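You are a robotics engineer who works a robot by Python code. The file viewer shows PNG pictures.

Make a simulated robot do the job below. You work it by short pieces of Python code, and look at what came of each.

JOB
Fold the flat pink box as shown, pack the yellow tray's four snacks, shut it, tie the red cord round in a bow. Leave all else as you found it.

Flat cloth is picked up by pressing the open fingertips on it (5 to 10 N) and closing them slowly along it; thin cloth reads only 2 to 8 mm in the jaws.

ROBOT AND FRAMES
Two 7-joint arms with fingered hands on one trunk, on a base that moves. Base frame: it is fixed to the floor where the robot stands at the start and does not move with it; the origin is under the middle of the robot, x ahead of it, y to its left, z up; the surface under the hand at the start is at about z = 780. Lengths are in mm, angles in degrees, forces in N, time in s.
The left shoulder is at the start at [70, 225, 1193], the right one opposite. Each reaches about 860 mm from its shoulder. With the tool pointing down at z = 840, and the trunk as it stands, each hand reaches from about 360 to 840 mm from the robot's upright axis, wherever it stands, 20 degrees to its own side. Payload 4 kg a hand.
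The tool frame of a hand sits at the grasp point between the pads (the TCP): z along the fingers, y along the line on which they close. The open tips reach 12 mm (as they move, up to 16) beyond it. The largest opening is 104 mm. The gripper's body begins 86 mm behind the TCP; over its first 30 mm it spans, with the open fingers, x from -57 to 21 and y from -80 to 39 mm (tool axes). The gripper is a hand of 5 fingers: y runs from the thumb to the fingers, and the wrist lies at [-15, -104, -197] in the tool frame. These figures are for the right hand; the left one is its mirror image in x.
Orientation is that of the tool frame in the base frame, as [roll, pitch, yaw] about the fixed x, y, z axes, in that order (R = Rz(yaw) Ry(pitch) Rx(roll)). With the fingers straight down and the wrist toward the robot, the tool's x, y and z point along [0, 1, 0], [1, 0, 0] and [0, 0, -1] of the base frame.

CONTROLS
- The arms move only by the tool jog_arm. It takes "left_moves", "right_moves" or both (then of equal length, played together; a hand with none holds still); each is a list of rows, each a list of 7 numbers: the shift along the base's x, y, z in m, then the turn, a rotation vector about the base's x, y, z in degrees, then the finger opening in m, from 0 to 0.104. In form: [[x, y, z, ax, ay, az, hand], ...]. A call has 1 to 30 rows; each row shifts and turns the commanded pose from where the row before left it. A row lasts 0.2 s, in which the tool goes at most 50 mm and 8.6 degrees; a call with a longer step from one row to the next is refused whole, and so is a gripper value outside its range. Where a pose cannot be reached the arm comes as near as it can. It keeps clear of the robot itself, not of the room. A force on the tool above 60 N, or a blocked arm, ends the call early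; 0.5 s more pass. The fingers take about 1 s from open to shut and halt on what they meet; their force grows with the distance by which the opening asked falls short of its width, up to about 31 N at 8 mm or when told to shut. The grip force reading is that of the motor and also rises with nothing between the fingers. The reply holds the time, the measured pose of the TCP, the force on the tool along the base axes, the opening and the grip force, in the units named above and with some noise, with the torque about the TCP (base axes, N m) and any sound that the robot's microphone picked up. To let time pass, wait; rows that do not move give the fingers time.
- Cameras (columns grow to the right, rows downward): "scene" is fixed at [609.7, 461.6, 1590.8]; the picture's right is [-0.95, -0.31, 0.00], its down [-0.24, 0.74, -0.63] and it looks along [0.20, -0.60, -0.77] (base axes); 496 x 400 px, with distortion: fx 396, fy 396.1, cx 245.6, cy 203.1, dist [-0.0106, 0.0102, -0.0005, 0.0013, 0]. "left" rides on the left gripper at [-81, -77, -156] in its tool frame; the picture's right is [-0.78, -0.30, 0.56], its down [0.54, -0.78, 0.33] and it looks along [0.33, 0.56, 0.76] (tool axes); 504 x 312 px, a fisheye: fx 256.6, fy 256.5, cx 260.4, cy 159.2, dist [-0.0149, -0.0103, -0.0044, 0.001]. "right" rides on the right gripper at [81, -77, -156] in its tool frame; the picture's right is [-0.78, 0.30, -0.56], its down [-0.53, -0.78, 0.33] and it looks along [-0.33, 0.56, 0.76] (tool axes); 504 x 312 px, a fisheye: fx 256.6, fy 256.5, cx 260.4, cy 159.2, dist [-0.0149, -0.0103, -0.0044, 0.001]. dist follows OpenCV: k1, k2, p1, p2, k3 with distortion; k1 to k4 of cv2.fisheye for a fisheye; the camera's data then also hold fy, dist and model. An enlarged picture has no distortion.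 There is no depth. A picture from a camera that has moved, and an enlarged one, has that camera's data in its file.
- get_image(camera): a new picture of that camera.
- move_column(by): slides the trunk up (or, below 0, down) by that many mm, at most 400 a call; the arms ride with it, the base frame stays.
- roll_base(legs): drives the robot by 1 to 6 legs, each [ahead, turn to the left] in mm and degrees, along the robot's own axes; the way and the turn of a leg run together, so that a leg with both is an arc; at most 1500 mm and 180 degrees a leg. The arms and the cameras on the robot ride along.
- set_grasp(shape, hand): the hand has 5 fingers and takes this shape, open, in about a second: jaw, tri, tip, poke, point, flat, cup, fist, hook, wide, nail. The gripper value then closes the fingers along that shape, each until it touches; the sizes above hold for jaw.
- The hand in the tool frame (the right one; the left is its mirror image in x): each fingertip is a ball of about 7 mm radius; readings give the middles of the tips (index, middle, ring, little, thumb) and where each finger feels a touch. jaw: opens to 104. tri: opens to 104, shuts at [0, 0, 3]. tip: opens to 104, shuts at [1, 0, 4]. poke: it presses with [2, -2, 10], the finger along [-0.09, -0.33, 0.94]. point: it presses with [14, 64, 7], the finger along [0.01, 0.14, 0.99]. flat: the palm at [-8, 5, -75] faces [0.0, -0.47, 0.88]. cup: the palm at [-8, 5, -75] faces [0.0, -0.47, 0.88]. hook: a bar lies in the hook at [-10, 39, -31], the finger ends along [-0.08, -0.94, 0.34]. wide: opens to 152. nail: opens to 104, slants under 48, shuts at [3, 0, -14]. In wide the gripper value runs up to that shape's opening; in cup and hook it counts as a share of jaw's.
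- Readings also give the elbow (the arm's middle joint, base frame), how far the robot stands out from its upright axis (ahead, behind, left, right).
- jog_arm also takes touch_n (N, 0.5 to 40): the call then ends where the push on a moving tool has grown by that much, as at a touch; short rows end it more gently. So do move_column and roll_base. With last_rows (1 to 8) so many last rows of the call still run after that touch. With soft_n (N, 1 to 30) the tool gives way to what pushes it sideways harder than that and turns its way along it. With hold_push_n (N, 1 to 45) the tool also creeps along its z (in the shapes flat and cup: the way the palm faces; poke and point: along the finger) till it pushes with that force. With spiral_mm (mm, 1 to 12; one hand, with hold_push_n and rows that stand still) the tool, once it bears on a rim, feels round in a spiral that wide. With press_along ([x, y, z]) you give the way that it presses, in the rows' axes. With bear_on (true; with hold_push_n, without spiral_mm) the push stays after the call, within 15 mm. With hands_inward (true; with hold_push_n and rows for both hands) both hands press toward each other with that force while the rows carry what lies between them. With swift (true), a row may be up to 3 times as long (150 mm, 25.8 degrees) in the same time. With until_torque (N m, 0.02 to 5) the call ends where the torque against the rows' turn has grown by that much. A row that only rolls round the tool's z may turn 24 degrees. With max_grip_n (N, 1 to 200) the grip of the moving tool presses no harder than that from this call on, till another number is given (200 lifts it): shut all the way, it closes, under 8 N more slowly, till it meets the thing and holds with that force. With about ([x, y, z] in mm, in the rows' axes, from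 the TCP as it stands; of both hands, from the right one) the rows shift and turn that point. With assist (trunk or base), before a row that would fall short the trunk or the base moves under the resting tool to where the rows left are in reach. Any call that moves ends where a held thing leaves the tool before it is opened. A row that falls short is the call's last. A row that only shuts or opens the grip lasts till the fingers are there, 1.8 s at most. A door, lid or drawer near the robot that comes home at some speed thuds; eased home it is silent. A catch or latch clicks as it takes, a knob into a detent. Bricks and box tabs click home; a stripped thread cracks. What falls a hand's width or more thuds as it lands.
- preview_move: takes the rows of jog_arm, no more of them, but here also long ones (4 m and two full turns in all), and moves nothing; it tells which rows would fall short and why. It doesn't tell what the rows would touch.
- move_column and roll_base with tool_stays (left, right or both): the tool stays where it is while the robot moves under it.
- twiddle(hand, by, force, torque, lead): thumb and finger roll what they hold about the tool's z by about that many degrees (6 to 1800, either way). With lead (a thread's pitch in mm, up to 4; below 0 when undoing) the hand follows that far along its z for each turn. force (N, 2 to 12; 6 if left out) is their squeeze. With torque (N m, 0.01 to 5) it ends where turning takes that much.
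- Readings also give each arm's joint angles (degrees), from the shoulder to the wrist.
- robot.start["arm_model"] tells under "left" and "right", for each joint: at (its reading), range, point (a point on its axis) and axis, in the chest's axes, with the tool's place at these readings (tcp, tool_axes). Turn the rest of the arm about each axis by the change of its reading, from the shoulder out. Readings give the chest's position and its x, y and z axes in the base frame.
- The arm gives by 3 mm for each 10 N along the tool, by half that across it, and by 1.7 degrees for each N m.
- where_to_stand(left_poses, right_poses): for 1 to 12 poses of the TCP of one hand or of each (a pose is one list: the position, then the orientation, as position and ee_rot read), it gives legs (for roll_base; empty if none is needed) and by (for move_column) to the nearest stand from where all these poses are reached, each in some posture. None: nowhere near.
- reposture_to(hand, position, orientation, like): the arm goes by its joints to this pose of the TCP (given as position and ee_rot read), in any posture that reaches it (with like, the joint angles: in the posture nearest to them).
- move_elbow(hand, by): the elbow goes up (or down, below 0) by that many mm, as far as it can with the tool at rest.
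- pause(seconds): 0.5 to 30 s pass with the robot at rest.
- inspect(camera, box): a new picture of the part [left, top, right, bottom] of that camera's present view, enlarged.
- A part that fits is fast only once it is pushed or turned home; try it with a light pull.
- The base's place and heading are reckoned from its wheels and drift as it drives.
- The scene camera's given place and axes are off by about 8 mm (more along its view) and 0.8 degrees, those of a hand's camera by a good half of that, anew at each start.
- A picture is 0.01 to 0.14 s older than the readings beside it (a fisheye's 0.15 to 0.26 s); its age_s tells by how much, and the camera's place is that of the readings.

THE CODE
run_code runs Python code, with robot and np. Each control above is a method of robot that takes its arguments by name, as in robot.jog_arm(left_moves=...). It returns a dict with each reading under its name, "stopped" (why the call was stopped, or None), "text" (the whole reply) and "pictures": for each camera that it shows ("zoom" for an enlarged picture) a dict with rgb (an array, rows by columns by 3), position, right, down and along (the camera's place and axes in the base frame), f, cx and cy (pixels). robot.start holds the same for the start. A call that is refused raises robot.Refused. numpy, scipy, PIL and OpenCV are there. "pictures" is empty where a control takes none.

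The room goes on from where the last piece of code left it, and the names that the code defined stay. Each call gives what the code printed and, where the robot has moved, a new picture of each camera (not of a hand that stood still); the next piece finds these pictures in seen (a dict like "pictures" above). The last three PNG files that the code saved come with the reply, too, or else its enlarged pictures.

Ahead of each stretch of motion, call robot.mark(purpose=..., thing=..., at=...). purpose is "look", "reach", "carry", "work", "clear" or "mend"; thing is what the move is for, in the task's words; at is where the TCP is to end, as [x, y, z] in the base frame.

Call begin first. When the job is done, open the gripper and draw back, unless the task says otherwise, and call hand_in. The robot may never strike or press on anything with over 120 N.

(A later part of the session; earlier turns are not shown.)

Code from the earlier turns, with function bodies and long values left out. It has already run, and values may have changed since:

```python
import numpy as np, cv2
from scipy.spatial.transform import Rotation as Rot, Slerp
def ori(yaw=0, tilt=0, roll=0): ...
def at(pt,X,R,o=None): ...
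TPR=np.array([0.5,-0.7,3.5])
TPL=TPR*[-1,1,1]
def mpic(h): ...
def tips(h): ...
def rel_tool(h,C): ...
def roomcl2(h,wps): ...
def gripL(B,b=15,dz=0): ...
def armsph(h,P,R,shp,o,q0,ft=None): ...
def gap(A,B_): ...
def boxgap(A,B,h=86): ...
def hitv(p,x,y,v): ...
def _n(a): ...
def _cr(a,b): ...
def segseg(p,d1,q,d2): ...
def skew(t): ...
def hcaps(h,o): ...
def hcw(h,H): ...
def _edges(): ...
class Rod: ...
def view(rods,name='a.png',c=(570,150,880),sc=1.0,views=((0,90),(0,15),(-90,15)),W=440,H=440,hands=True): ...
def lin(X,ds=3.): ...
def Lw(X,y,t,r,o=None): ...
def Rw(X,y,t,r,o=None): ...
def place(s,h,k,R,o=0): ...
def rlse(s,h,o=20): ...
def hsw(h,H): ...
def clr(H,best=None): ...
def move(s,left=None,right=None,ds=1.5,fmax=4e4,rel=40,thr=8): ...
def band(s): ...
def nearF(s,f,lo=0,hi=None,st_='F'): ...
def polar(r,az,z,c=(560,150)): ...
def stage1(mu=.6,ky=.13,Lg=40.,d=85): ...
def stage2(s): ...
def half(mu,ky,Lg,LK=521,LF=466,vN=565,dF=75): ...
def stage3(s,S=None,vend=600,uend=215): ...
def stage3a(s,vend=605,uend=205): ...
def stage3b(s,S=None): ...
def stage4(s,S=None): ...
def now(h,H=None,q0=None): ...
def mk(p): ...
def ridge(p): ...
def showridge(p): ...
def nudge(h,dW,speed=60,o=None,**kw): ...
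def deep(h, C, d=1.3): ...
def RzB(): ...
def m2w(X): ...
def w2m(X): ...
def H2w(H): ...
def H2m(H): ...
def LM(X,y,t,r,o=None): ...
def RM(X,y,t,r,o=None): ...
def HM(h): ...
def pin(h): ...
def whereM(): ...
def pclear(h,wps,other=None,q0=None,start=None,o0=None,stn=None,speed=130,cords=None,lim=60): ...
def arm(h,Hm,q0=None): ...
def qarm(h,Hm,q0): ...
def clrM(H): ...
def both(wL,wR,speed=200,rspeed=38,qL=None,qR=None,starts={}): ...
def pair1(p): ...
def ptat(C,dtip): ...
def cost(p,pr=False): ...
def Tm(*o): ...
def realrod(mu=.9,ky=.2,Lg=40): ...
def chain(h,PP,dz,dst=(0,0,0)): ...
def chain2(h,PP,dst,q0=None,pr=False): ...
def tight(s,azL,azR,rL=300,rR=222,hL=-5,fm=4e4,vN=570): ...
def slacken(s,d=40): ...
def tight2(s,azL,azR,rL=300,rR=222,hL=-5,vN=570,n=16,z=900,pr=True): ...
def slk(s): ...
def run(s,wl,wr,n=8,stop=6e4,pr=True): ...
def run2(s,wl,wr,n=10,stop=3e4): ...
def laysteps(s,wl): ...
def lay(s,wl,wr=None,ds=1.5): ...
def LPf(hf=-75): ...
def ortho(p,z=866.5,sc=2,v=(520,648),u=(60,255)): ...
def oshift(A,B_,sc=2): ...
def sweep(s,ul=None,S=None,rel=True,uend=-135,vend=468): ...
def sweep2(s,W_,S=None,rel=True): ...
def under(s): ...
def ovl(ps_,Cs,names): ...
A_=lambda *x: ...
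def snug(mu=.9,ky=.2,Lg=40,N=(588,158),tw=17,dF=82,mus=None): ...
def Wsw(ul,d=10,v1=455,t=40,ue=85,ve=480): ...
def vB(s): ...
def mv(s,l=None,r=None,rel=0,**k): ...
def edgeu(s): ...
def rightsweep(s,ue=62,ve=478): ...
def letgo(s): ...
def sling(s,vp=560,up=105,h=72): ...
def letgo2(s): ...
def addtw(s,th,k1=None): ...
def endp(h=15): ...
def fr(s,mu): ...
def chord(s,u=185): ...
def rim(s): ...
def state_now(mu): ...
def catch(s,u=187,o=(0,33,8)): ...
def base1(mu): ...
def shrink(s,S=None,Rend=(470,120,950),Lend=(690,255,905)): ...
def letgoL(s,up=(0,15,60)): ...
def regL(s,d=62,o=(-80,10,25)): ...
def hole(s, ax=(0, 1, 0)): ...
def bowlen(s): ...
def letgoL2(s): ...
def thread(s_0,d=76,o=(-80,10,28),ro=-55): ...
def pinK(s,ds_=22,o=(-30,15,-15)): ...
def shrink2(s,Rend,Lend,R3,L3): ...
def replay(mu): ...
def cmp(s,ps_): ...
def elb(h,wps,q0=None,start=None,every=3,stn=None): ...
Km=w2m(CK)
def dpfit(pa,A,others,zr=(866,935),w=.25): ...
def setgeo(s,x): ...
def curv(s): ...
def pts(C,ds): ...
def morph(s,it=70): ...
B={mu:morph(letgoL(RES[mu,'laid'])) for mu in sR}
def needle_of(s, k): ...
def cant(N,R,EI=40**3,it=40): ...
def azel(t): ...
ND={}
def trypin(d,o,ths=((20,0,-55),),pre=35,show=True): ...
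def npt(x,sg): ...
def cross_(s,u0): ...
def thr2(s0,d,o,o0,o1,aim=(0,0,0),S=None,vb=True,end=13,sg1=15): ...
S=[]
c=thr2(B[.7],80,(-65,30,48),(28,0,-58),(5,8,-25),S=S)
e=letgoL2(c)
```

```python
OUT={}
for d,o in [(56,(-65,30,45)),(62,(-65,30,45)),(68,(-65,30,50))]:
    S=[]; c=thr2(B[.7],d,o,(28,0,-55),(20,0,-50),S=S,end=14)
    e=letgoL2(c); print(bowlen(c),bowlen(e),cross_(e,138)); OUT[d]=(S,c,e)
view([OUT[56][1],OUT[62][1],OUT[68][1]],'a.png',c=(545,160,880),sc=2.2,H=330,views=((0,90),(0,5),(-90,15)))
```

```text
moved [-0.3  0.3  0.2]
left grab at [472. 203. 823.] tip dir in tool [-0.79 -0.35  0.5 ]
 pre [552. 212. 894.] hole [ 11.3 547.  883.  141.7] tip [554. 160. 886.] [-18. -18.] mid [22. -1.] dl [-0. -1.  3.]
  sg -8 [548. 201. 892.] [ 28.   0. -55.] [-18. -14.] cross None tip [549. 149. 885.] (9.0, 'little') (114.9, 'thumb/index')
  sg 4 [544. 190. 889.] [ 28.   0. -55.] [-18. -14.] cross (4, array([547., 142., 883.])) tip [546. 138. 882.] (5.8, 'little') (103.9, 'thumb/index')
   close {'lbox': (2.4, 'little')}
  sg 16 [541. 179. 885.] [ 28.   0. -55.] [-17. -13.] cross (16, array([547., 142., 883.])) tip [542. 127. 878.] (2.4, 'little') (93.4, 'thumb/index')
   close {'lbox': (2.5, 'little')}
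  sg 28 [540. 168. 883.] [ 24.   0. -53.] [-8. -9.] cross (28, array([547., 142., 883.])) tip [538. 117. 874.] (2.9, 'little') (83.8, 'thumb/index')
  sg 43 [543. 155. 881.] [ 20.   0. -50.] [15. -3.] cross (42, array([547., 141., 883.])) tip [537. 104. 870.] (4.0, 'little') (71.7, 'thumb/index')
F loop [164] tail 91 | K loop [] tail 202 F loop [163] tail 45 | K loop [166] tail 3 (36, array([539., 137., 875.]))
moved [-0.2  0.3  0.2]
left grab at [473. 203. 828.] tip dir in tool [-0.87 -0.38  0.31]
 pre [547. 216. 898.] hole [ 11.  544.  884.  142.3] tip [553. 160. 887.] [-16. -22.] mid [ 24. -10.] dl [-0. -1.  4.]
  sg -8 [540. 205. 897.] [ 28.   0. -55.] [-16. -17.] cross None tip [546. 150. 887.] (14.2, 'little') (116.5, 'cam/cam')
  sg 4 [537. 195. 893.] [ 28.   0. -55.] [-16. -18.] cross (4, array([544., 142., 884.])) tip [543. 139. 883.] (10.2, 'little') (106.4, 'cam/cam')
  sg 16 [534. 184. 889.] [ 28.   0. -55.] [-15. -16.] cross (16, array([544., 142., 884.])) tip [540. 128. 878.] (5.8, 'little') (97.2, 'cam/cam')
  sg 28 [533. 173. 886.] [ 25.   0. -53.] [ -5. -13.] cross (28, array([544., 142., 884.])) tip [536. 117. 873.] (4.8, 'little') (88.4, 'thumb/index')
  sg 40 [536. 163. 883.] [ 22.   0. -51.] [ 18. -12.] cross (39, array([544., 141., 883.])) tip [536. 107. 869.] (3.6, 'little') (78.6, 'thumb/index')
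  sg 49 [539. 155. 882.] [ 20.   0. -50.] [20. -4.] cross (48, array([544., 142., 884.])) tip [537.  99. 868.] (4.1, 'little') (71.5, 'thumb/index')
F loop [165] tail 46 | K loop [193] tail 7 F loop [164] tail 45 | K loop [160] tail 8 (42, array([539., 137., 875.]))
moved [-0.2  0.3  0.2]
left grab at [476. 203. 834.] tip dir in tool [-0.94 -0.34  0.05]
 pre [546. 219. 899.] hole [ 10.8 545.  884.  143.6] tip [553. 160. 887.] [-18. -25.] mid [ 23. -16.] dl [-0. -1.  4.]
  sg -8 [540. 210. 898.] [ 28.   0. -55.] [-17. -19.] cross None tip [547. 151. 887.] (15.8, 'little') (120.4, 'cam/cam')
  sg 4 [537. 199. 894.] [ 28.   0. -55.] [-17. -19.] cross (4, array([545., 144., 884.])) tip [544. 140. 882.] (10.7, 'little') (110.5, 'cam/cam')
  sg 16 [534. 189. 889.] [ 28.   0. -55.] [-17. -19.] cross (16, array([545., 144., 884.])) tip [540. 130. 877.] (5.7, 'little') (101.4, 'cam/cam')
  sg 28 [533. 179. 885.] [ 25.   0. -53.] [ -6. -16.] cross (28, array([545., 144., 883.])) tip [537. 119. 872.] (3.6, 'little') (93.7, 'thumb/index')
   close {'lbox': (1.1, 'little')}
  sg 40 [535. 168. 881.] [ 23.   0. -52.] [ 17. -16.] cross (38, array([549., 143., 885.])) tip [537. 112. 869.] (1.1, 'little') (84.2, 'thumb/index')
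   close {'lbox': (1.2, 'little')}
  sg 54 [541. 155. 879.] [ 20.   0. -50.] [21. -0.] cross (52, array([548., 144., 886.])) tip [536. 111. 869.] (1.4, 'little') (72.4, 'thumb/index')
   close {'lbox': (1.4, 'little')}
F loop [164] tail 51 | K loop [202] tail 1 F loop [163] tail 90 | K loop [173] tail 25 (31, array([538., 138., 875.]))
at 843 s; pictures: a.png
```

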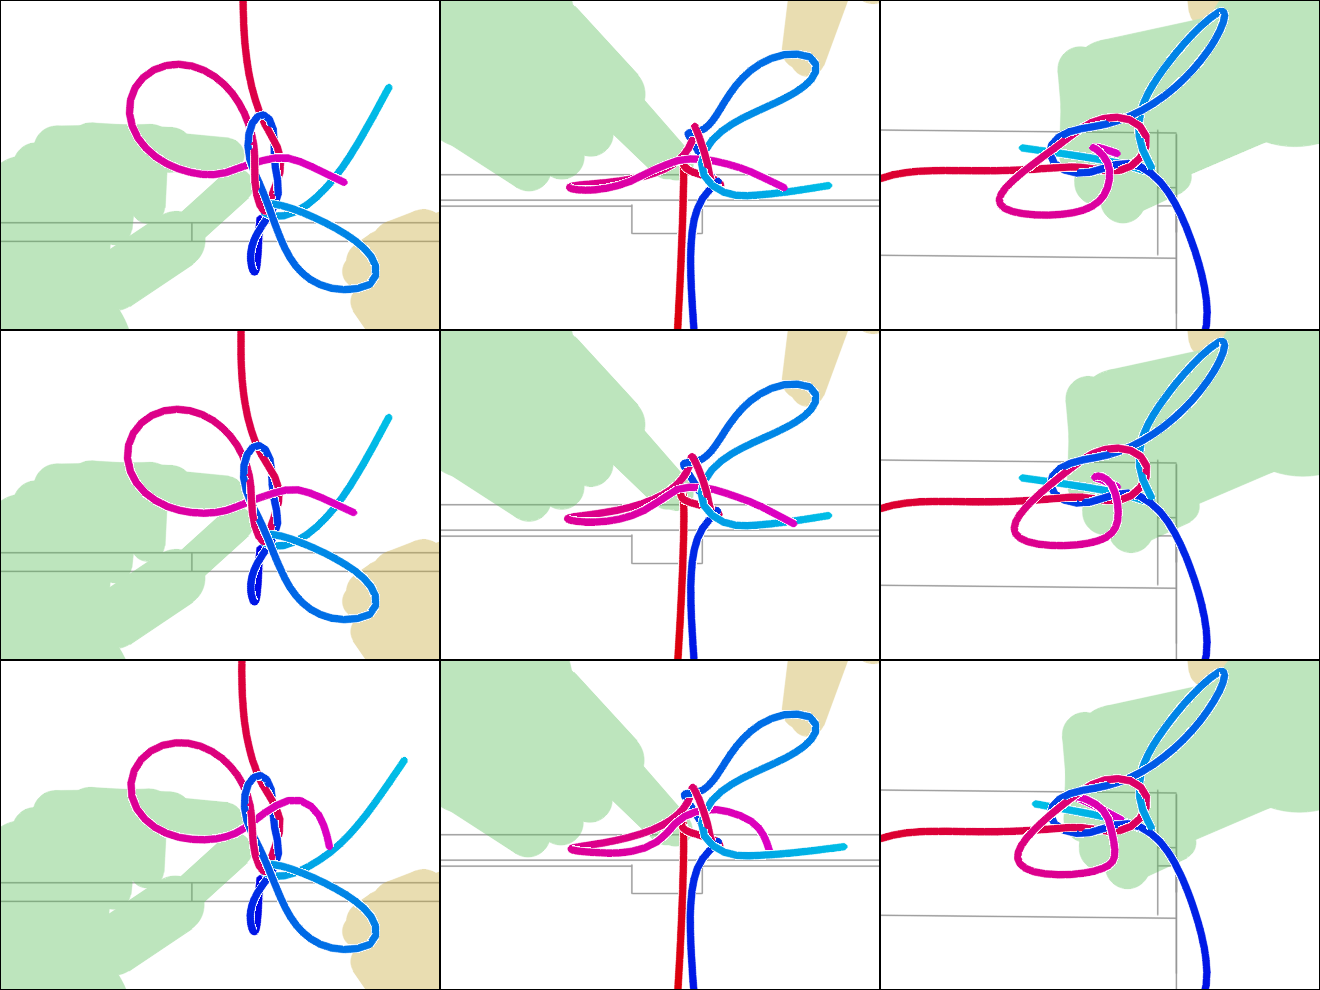

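```python
def needle_meas(C,d,R,stiff=False):
    # C from the tip; rest shape = measured shape; the pinch turns the cord into the tool's xz plane
    n=int(round((d+3)/6)); P=pts(C,np.linspace(d+3,0,n+1)); e=np.diff(P,axis=0); l=_n(e); t=e/l[:,None]
    m=np.cross(t[0],[.3,.8,.5]); m/=_n(m); Q=[np.stack([m,np.cross(t[0],m),t[0]],1)]
    for k in range(1,n):
        m=m-(m@t[k])/(1+t[k-1]@t[k])*(t[k-1]+t[k]); Q.append(np.stack([m,np.cross(t[k],m),t[k]],1))
    Q=np.array(Q); w=Rot.from_matrix(Q[:-1].transpose(0,2,1)@Q[1:]).as_rotvec(); Q0=R.T@Q[0]; d0=Q0[:,2]; d1=d0*[1,0,1]; d1/=_n(d1); ax=np.cross(d0,d1)
    return dict(Q=Rot.from_rotvec(ax/(_n(ax)+1e-9)*np.arcsin(_n(ax))).as_matrix()@Q0,w0=w,l=l,d0=d0)
for d in (52,):
  for o in [(-65,30,45),(-65,30,60),(-65,50,60),(-80,30,60),(-80,50,55),(-80,60,60),(-95,50,55),(-70,65,70),(-60,70,70)]:
    N=needle_meas(Km,d,ori(*o)); trypin(d,o)
    for th in [(20,0,-45),(10,10,-35)]:
        x=cant(N,ori(*th)); print('       ',th,'root',azel(x[1]-x[0]),'tip',azel(x[-1]-x[-4]),'tip at',x[-1].round())
```

```text
52 (-65, 30, 45) dir [-0.73 -0.41  0.54] ({'door': (32, 'upper'), 'table': (32, 'thumb'), 'box': (35, 'index'), 'joint': (54, 'q4/4')}, array([ 18.,  46., -67., 110., -47., -12.,  37.]), array([  61.,  493., 1015.])) (35.3, 'index')
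        (20, 0, -45) root [20.  7.] tip [-24. -19.] tip at [ -6. -48. -10.]
        (10, 10, -35) root [16. -2.] tip [-29. -31.] tip at [ -9. -44. -19.]
52 (-65, 30, 60) dir [-0.88 -0.31  0.36] ({'door': (47, 'upper'), 'table': (34, 'thumb'), 'box': (35, 'thumb'), 'joint': (55, 'q4/4'), 'trunk': (68, 'cam')}, array([ 14.,  44., -67., 108., -76., -17.,  48.]), array([  51.,  481., 1003.])) (34.6, 'thumb')
        (20, 0, -45) root [20. 22.] tip [-25.  -7.] tip at [ -8. -48.   3.]
        (10, 10, -35) root [14. 12.] tip [-29. -19.] tip at [-11. -47.  -8.]
52 (-65, 50, 60) dir [-0.88 -0.41  0.23] ({'door': (16, 'upper'), 'table': (32, 'thumb'), 'box': (30, 'thumb'), 'joint': (55, 'q4/4')}, array([  31.,   47.,  -86.,   95., -142.,  -31.,  123.]), array([ 101.,  510., 1042.])) (30.5, 'thumb')
        (20, 0, -45) root [20. 30.] tip [-29.  13.] tip at [-10. -45.  17.]
        (10, 10, -35) root [13. 20.] tip [-33.   0.] tip at [-14. -47.   6.]
52 (-80, 30, 60) dir [-0.89 -0.29  0.35] ({'door': (11, 'upper'), 'table': (34, 'thumb'), 'box': (31, 'thumb'), 'joint': (54, 'q4/4')}, array([  32.,   49.,  -85.,  103., -125.,  -16.,  106.]), array([  99.,  518., 1051.])) (31.2, 'thumb')
        (20, 0, -45) root [20. 23.] tip [-27.   5.] tip at [ -9. -47.  10.]
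        (10, 10, -35) root [14. 13.] tip [-31.  -8.] tip at [-12. -48.  -1.]
52 (-80, 50, 55) dir [-0.85 -0.45  0.28] ({'door': (7, 'upper'), 'table': (31, 'thumb'), 'box': (28, 'thumb'), 'joint': (10, 'q5/4')}, array([  44.,   46.,  -97.,   86., -161.,  -43.,  152.]), array([ 144.,  516., 1068.])) (28.0, 'thumb')
        (20, 0, -45) root [20. 26.] tip [-28.  22.] tip at [ -8. -45.  20.]
        (10, 10, -35) root [13. 17.] tip [-31.   8.] tip at [-13. -47.   9.]
52 (-80, 60, 60) dir [-0.89 -0.42  0.16] ({'door': (14, 'upper'), 'table': (29, 'thumb'), 'box': (26, 'thumb'), 'joint': (8, 'q5/4')}, array([  49.,   41., -105.,   75., -161.,  -59.,  149.]), array([ 177.,  502., 1070.])) (26.1, 'thumb')
        (20, 0, -45) root [20. 35.] tip [-32.  38.] tip at [ -8. -38.  31.]
        (10, 10, -35) root [12. 25.] tip [-35.  23.] tip at [-13. -43.  20.]
52 (-95, 50, 55) dir [-0.86 -0.42  0.28] ({'table': (31, 'thumb'), 'box': (26, 'thumb'), 'joint': (53, 'q4/4')}, array([ 11.,  21., -21.,  75., -66.,  80.,  24.]), array([ 87., 383., 943.])) (25.6, 'thumb')
        (20, 0, -45) root [20. 27.] tip [-25.  34.] tip at [ -5. -42.  26.]
        (10, 10, -35) root [13. 17.] tip [-29.  19.] tip at [-10. -46.  15.]
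52 (-70, 65, 70) dir [-0.95 -0.3   0.05] ({'door': (18, 'upper'), 'table': (27, 'thumb'), 'box': (26, 'thumb'), 'joint': (7, 'q5/4')}, array([  43.,   43.,  -98.,   78., -162.,  -54.,  136.]), array([ 153.,  503., 1054.])) (26.1, 'thumb')
        (20, 0, -45) root [20. 42.] tip [-40.  40.] tip at [-11. -34.  34.]
        (10, 10, -35) root [11. 32.] tip [-40.  25.] tip at [-16. -40.  24.]
52 (-60, 70, 70) dir [-0.95 -0.32  0.02] ({'door': (23, 'upper'), 'table': (26, 'thumb'), 'box': (27, 'thumb'), 'joint': (10, 'q5/4')}, array([  36.,   43.,  -90.,   81., -162.,  -51.,  133.]), array([ 130.,  499., 1039.])) (27.0, 'thumb')
        (20, 0, -45) root [20. 43.] tip [-41.  37.] tip at [-12. -34.  33.]
        (10, 10, -35) root [10. 33.] tip [-41.  22.] tip at [-17. -40.  23.]
at 843 s; pictures: none, as the robot has not moved
```

```python
def pinR(s,k,o,pre=25,op=10):
    s=s.cp(); R=ori(*o); X=(s.x[k]+s.x[k+1])/2
    s.move(right=[at(TPR,X-R[:,2]*pre,R,op)],ds=3,rel=20,thr=-9); X=(s.x[k]+s.x[k+1])/2
    s.move(right=[at(TPR,X,R,op)],rel=5,ds=1.5); print('moved',((s.x[k]+s.x[k+1])/2-X).round(1),clrM(s.H)); place(s,'right',k,R); s.relax(10); return s,X
TH={}
for mu in B:
    S=[]; c=thr2(B[mu],54,(-66,33,55),(25,0,-48),(18,0,-45),S=S,end=13,aim=(0,0,2),vb=mu==.7); TH[mu]=c
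    print(mu,cross_(c,hole(c)[3]),c.x[-1].round(),c.x[-3].round())
def relR(s,wp=None):
    s=s.cp()
    if wp: s=mv(s,r=wp,rel=10)
    P,R,_=s.H['right']; rlse(s,'right',14); s.move(right=[(P-R[:,2]*30,R,14)],ds=3,rel=150,thr=-9); return s
FR={mu:relR(TH[mu]) for mu in B}
view([TH[.7],FR[.5],FR[.7],FR[.9]],'a.png',c=(535,140,880),sc=2.0,H=330,views=((0,90),(0,5),(-90,15)))
```

```text
moved [-0.4  0.3  0.3]
left grab at [471. 204. 816.] tip dir in tool [-0.84 -0.35  0.41]
   close {'lbox': (2.6, 'little')}
   close {'lbox': (2.8, 'little')}
0.5 (36, array([546., 137., 884.])) [533. 104. 882.] [539. 115. 883.]
moved [-0.4  0.2  0.2]
left grab at [471. 203. 817.] tip dir in tool [-0.84 -0.34  0.41]
 pre [559. 207. 879.] hole [ 11.2 547.  883.  140.8] tip [555. 159. 882.] [-21.  -5.] mid [19. 11.] dl [-0.  0.  2.]
  sg -8 [554. 196. 883.] [ 25.   0. -48.] [-21.  -1.] cross None tip [550. 148. 885.] (7.2, 'little') (108.2, 'thumb/index')
  sg 4 [550. 185. 882.] [ 25.   0. -48.] [-21.  -1.] cross (3, array([547., 140., 885.])) tip [545. 137. 885.] (6.8, 'little') (96.6, 'thumb/index')
  sg 16 [546. 173. 881.] [ 25.   0. -48.] [-21.   0.] cross (16, array([547., 141., 885.])) tip [541. 126. 884.] (6.1, 'little') (85.3, 'thumb/index')
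  sg 28 [543. 162. 882.] [ 21.   0. -46.] [-12.   5.] cross (27, array([547., 140., 885.])) tip [536. 115. 883.] (8.5, 'little') (75.5, 'thumb/index')
  sg 38 [544. 153. 882.] [ 18.   0. -45.] [6. 5.] cross (37, array([547., 140., 885.])) tip [534. 106. 883.] (9.2, 'thumb') (67.4, 'thumb/index')
0.7 (34, array([547., 137., 885.])) [534. 106. 883.] [540. 117. 884.]
moved [-0.3  0.1  0.1]
left grab at [472. 203. 816.] tip dir in tool [-0.83 -0.36  0.41]
   close {'lbox': (0.2, 'little')}
   close {'lbox': (0.5, 'little')}
0.9 (37, array([538., 140., 883.])) [525. 106. 882.] [531. 116. 883.]
at 843 s; pictures: a.png
```

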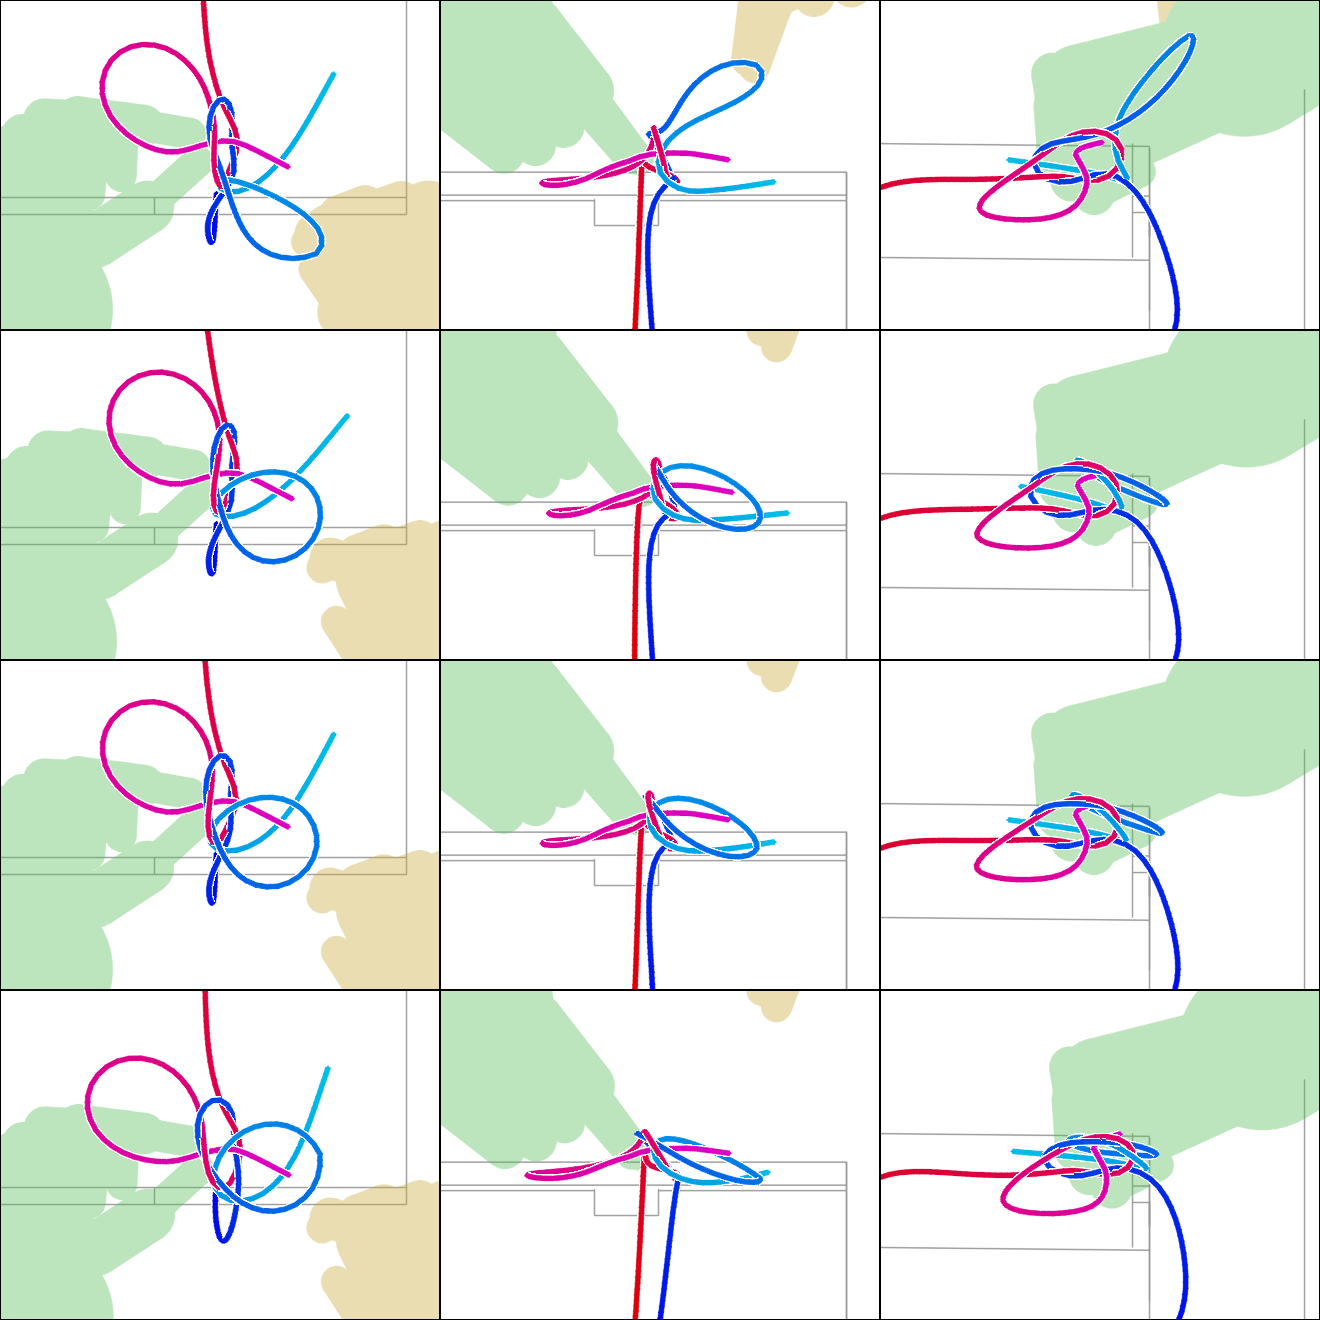

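```python
for o in [(-66,33,58),(-80,30,60),(-80,60,60),(-95,50,55),(-110,30,45),(-120,20,40)]:
    R=ori(*o); N=needle_meas(Km,52,R); x=cant(N,np.eye(3),EI=1e12); t=x[-1]-x[-4]; t/=_n(t); t0=x[1]-x[0]; t0/=_n(t0)
    ta=pts(Km,[0])[0]-pts(Km,[18])[0]; ta/=_n(ta)
    print(o,'z',R[:,2].round(2),'d0',N['d0'].round(2),'after',(ta@R).round(2),'root',t0.round(2),'tip',t.round(2),'kink %.0f'%np.degrees(np.arccos(t@t0)))
```

```text
(-66, 33, 58) z [ 0.87 -0.21 -0.44] d0 [-0.86 -0.35  0.38] after [-0.38 -0.9   0.19] root [-0.91 -0.    0.41] tip [-0.65 -0.7   0.31] kink 44
(-80, 30, 60) z [ 0.83 -0.36 -0.43] d0 [-0.88 -0.3   0.36] after [-0.49 -0.87  0.07] root [-0.93 -0.    0.38] tip [-0.71 -0.68  0.16] kink 44
(-80, 60, 60) z [ 0.58 -0.78 -0.25] d0 [-0.88 -0.44  0.16] after [-0.49 -0.79 -0.37] root [-0.98 -0.    0.18] tip [-0.79 -0.52 -0.32] kink 44
(-95, 50, 55) z [ 0.46 -0.81 -0.37] d0 [-0.85 -0.44  0.28] after [-0.55 -0.77 -0.33] root [-0.95 -0.    0.32] tip [-0.83 -0.5  -0.23] kink 44
(-110, 30, 45) z [ 0.4  -0.68 -0.61] d0 [-0.76 -0.37  0.54] after [-0.62 -0.79 -0.07] root [-0.82 -0.    0.58] tip [-0.83 -0.56  0.08] kink 44
(-120, 20, 40) z [ 0.35 -0.6  -0.72] d0 [-0.7  -0.28  0.65] after [-0.68 -0.73  0.06] root [-0.73 -0.    0.68] tip [-0.81 -0.56  0.18] kink 44
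at 843 s; pictures: none, as the robot has not moved
```

```python
def preT(s0,d=54,o=(-66,33,55),o0=(25,0,-48)):
    S=[]; thr2(s0,d,o,o0,(18,0,-45),S=S,end=13,aim=(0,0,2),vb=False); return S[0]
PT={mu:preT(B[mu]) for mu in B}
PK={'fd':[((465,105,900),10,14,15),((452,120,865),0,14,15)],'fr':[((470,80,900),18,14,15),((465,75,868),18,14,15)],'none':None}
O={}
for k,wp in PK.items():
    for mu in (.5,.7,.9):
        O[k,mu,0]=relR(PT[mu],wp); print(k,mu,hole(O[k,mu,0]),bowlen(O[k,mu,0]),slk(O[k,mu,0]))
O2={k:relR(TH[.7],PK[k]) for k in('fd','fr')}
view([O['none',.7,0],O['fd',.7,0],O['fr',.7,0]],'a.png',c=(535,140,880),sc=2.0,H=330,views=((0,90),(0,5),(-90,15)))
view([O2['fd'],O2['fr']],'b.png',c=(535,140,880),sc=2.0,H=330,views=((0,90),(0,5),(-90,15)))
```

```text
moved [-0.4  0.3  0.3]
left grab at [471. 204. 816.] tip dir in tool [-0.84 -0.35  0.41]
   close {'lbox': (2.6, 'little')}
   close {'lbox': (2.8, 'little')}
moved [-0.4  0.2  0.2]
left grab at [471. 203. 817.] tip dir in tool [-0.84 -0.34  0.41]
moved [-0.3  0.1  0.1]
left grab at [472. 203. 816.] tip dir in tool [-0.83 -0.36  0.41]
   close {'lbox': (0.2, 'little')}
   close {'lbox': (0.5, 'little')}
   close {'lbox': (2.6, 'little')}
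   close {'lbox': (2.6, 'little')}
fd 0.5 [  3.2 523.  874.  144.4] F loop [125] tail 88 | K loop [197] tail 2 (3, 18, [550, 137, 868])
fd 0.7 [  3.8 550.  876.  145.2] F loop [160] tail 86 | K loop [] tail 204 (2, 18, [548, 138, 871])
   close {'lbox': (0.2, 'little')}
   close {'lbox': (0.2, 'little')}
fd 0.9 [  6.7 537.  879.  145.5] F loop [121] tail 94 | K loop [] tail 206 (8, 14, [542, 135, 868])
   close {'lbox': (2.6, 'little')}
   close {'lbox': (2.6, 'little')}
fr 0.5 [  1.6 526.  872.  136.6] F loop [158] tail 81 | K loop [] tail 190 (4, 16, [542, 139, 871])
fr 0.7 [  2.5 567.  875.  131.3] F loop [160] tail 83 | K loop [] tail 192 (2, 19, [544, 138, 870])
   close {'lbox': (0.2, 'little')}
   close {'lbox': (0.2, 'little')}
fr 0.9 [  7. 539. 879. 139.] F loop [134] tail 87 | K loop [] tail 210 (8, 13, [541, 132, 868])
   close {'lbox': (2.6, 'little')}
none 0.5 [  2.4 525.  874.  141.7] F loop [119] tail 88 | K loop [202] tail 2 (2, 19, [551, 135, 868])
none 0.7 [  3.8 533.  876.  146.7] F loop [116] tail 92 | K loop [199] tail 1 (0, 21, [551, 136, 868])
   close {'lbox': (0.2, 'little')}
none 0.9 [  6.  538.  878.  144.3] F loop [114] tail 96 | K loop [] tail 206 (8, 13, [542, 134, 868])
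at 843 s; pictures: a.png, b.png
```

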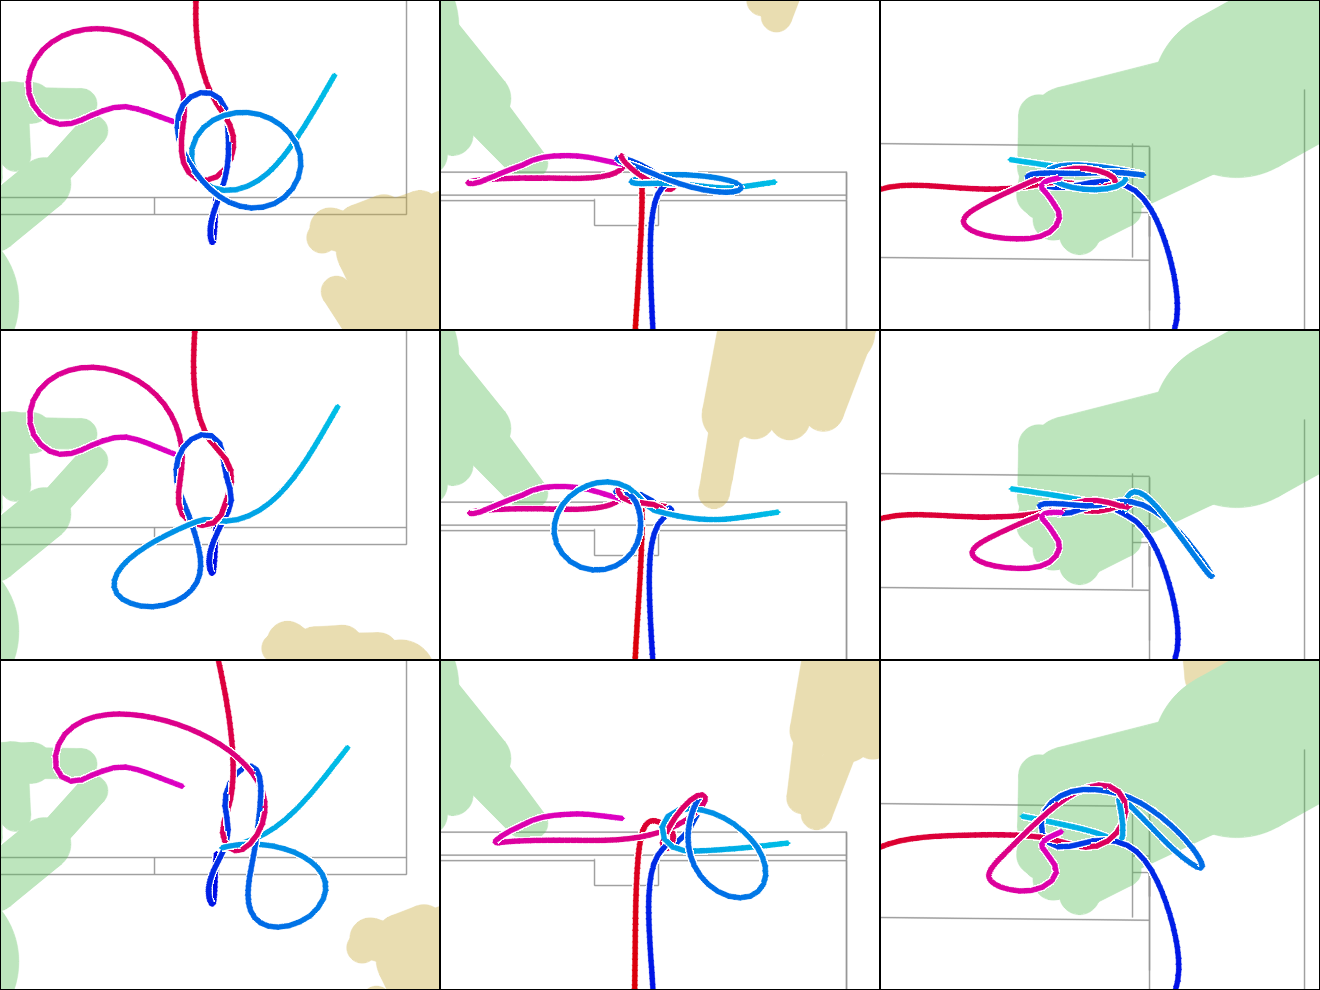

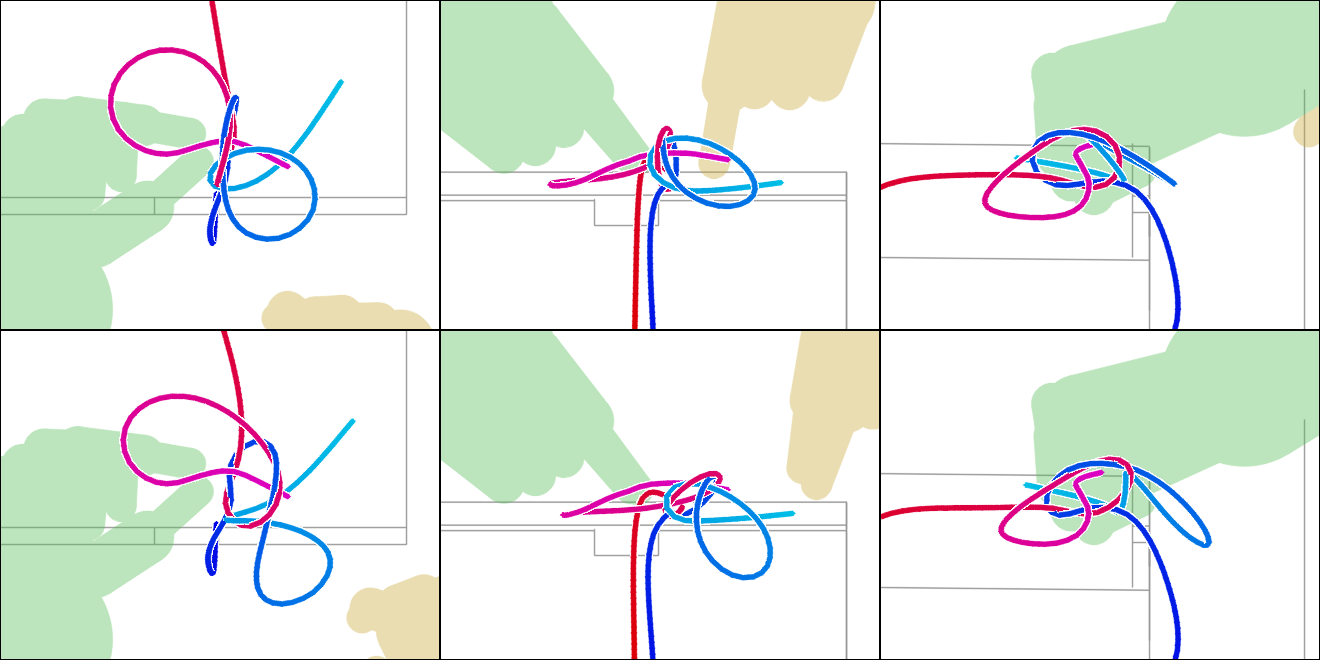

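```python
def core(s):
    F2=lin(s.x[:s.nF][::-1],1.); K2=lin(s.x[s.nF:],1.); D=_n(F2[:,None]-K2[None]); i,j=np.where(D<3.4); m=(i+j).min(); sel=(i<i.min()+110)&(j<j.min()+110); c=(F2[i[sel]].mean(0)+K2[j[sel]].mean(0))/2
    a=_n(K2[::-1][:110]-c); b=_n(F2[::-1][:150]-c); ext=np.ptp(F2[i[sel]],axis=0)
    return 'core %s ext %s Ktail %d (%.0f off) Ftail %d'%(c.round(),ext.round(),a.argmin(),a.min(),b.argmin())
TD={}
for d,o,o0,o1 in [(60,(-66,33,62),(25,0,-48),(18,0,-42))]:
  for mu in B:
    c=thr2(B[mu],d,o,o0,o1,end=9,aim=(0,0,2),vb=False); e=letgoL2(c); print(mu,'pushed',core(c),c.x[-1].round(),'\n    free',core(e)); TD[d,mu]=(c,e)
view([TD[60,.7][0]]+[TD[60,mu][1] for mu in B],'a.png',c=(540,150,880),sc=2.0,H=330,views=((0,90),(0,5),(-90,15)))
```

```text
moved [-0.3  0.4  0.2]
left grab at [473. 203. 828.] tip dir in tool [-0.97 -0.24  0.07]
0.5 pushed core [549. 138. 881.] ext [38.  8. 29.] Ktail 51 (3 off) Ftail 98 [537.  91. 874.] 
    free core [548. 137. 882.] ext [39.  6. 30.] Ktail 38 (16 off) Ftail 98
moved [-0.2  0.3  0.2]
left grab at [473. 203. 828.] tip dir in tool [-0.97 -0.24  0.06]
0.7 pushed core [548. 140. 883.] ext [38. 13. 28.] Ktail 51 (2 off) Ftail 101 [538.  94. 875.] 
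    free core [548. 138. 882.] ext [38. 11. 28.] Ktail 47 (11 off) Ftail 101
moved [-0.2  0.2  0.1]
left grab at [473. 202. 828.] tip dir in tool [-0.97 -0.25  0.07]
0.9 pushed core [541. 140. 880.] ext [37. 20. 26.] Ktail 49 (2 off) Ftail 105 [530.  95. 872.] 
    free core [541. 139. 880.] ext [37. 19. 27.] Ktail 45 (10 off) Ftail 106
at 843 s; pictures: a.png
```

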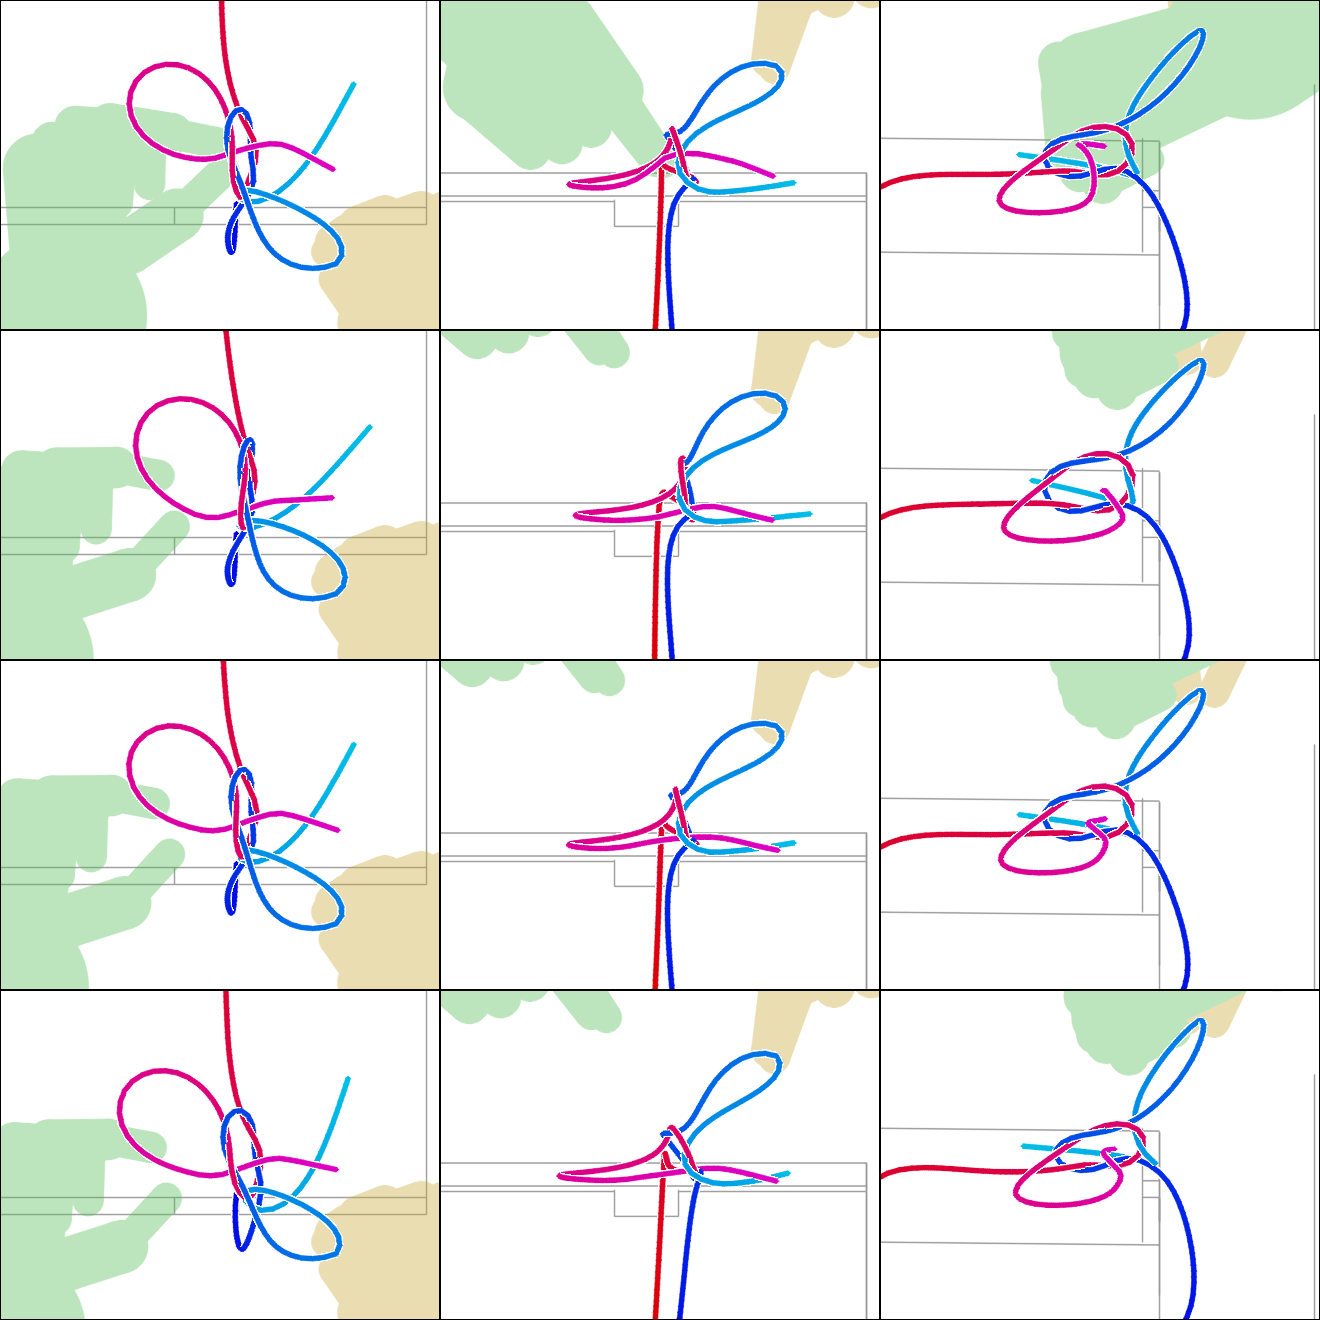

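```python
def leg(s,n=8):
    F2=lin(s.x[:s.nF],1.); K_=lin(s.x[s.nF:],1.); d=_n(K_[:,None]-F2[None]).min(1); c=np.where(d[:-110]<3.6)[0][-1]
    return c,K_,d
def legs(s):
    c,K_,d=leg(s); return ' '.join('%d:%s(%.0f)'%(k,K_[c+k].round().astype(int).tolist(),d[c+k]) for k in(0,12,18,24,30,36,45))
UP={}
for mu in B:
    e=TD[60,mu][1]; print(mu,legs(e))
    for nm,wp in {'up15':[((488,97,950),18,14,15)],'up25':[((495,103,965),18,14,15)],'back':[((520,108,968),18,14,15)],'right':[((488,78,940),18,14,15)]}.items():
        u=mv(e,r=wp,rel=30); UP[mu,nm]=u; print('  ',nm,core(u),'\n       ',legs(u))
view([UP[.7,k] for k in('up15','up25','back','right')],'a.png',c=(540,150,890),sc=2.0,H=330,views=((0,90),(0,5),(-90,5)))
```

```text
0.5 0:[567, 140, 884](3) 12:[576, 145, 878](13) 18:[580, 149, 876](18) 24:[583, 153, 873](24) 30:[586, 158, 872](30) 36:[588, 164, 870](36) 45:[588, 172, 869](44)
   up15 core [547. 134. 884.] ext [38.  3. 32.] Ktail 34 (15 off) Ftail 96 
        0:[564, 136, 886](3) 12:[573, 142, 879](12) 18:[577, 146, 877](18) 24:[580, 150, 874](23) 30:[582, 155, 872](29) 36:[584, 161, 871](35) 45:[584, 169, 869](43)
   up25 core [546. 133. 888.] ext [37.  3. 33.] Ktail 30 (16 off) Ftail 96 
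        0:[563, 135, 889](3) 12:[571, 141, 882](12) 18:[575, 144, 879](17) 24:[578, 149, 876](23) 30:[580, 154, 874](29) 36:[582, 159, 872](34) 45:[583, 168, 870](42)
   back core [551. 136. 884.] ext [40.  6. 35.] Ktail 36 (17 off) Ftail 98 
        0:[568, 139, 885](3) 12:[576, 145, 878](13) 18:[580, 149, 875](19) 24:[583, 153, 873](25) 30:[586, 158, 871](31) 36:[588, 164, 869](36) 45:[587, 173, 868](44)
   right core [546. 129. 885.] ext [37. 10. 30.] Ktail 30 (14 off) Ftail 96 
        0:[564, 130, 885](3) 12:[572, 137, 879](12) 18:[575, 141, 876](17) 24:[578, 146, 874](23) 30:[581, 151, 872](28) 36:[582, 156, 871](34) 45:[583, 165, 869](42)
0.7 0:[566, 144, 885](3) 12:[575, 149, 879](13) 18:[579, 152, 877](18) 24:[583, 156, 874](24) 30:[586, 161, 872](30) 36:[589, 166, 871](36) 45:[590, 175, 869](44)
   up15 core [546. 135. 886.] ext [37.  5. 30.] Ktail 39 (10 off) Ftail 100 
        0:[563, 139, 888](3) 12:[572, 144, 882](12) 18:[576, 148, 879](18) 24:[579, 152, 877](23) 30:[582, 157, 875](29) 36:[584, 162, 873](35) 45:[585, 171, 870](43)
   up25 core [545. 133. 890.] ext [36.  5. 32.] Ktail 36 (10 off) Ftail 99 
        0:[562, 137, 891](3) 12:[571, 142, 885](12) 18:[574, 146, 881](18) 24:[578, 150, 879](23) 30:[580, 154, 876](29) 36:[582, 159, 874](35) 45:[583, 168, 871](43)
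   back core [549. 136. 886.] ext [39.  9. 32.] Ktail 41 (12 off) Ftail 101 
        0:[566, 142, 887](3) 12:[575, 147, 881](12) 18:[579, 150, 878](18) 24:[583, 154, 875](24) 30:[585, 159, 873](30) 36:[588, 164, 871](36) 45:[589, 173, 869](44)
   right core [545. 129. 887.] ext [38.  9. 29.] Ktail 31 (10 off) Ftail 100 
        0:[563, 132, 889](3) 12:[571, 138, 882](12) 18:[575, 142, 879](17) 24:[578, 147, 877](23) 30:[580, 152, 874](29) 36:[582, 157, 872](34) 45:[583, 166, 870](42)
0.9 0:[558, 149, 883](4) 12:[568, 154, 878](13) 18:[572, 157, 876](18) 24:[576, 161, 873](24) 30:[579, 166, 872](30) 36:[581, 172, 870](36) 45:[582, 180, 869](44)
   up15 core [540. 135. 886.] ext [37. 12. 28.] Ktail 40 (10 off) Ftail 103 
        0:[556, 142, 890](3) 12:[565, 147, 884](11) 18:[569, 151, 881](17) 24:[573, 155, 879](23) 30:[576, 160, 876](29) 36:[578, 165, 874](35) 45:[579, 173, 871](43)
   up25 core [542. 132. 889.] ext [36. 11. 30.] Ktail 39 (9 off) Ftail 102 
        0:[558, 139, 893](3) 12:[566, 145, 886](12) 18:[570, 148, 883](17) 24:[573, 153, 880](23) 30:[575, 157, 878](29) 36:[577, 163, 875](35) 45:[577, 171, 872](43)
   back core [543. 134. 886.] ext [37. 16. 31.] Ktail 37 (10 off) Ftail 103 
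        0:[559, 144, 889](3) 12:[568, 149, 883](12) 18:[572, 153, 880](18) 24:[575, 157, 877](24) 30:[578, 162, 875](30) 36:[580, 167, 873](36) 45:[581, 176, 870](44)
   right core [541. 129. 886.] ext [37.  8. 28.] Ktail 35 (10 off) Ftail 102 
        0:[557, 135, 890](3) 12:[566, 141, 884](11) 18:[569, 145, 881](17) 24:[572, 149, 878](23) 30:[575, 154, 876](28) 36:[577, 159, 874](34) 45:[578, 168, 871](43)
at 843 s; pictures: a.png
```

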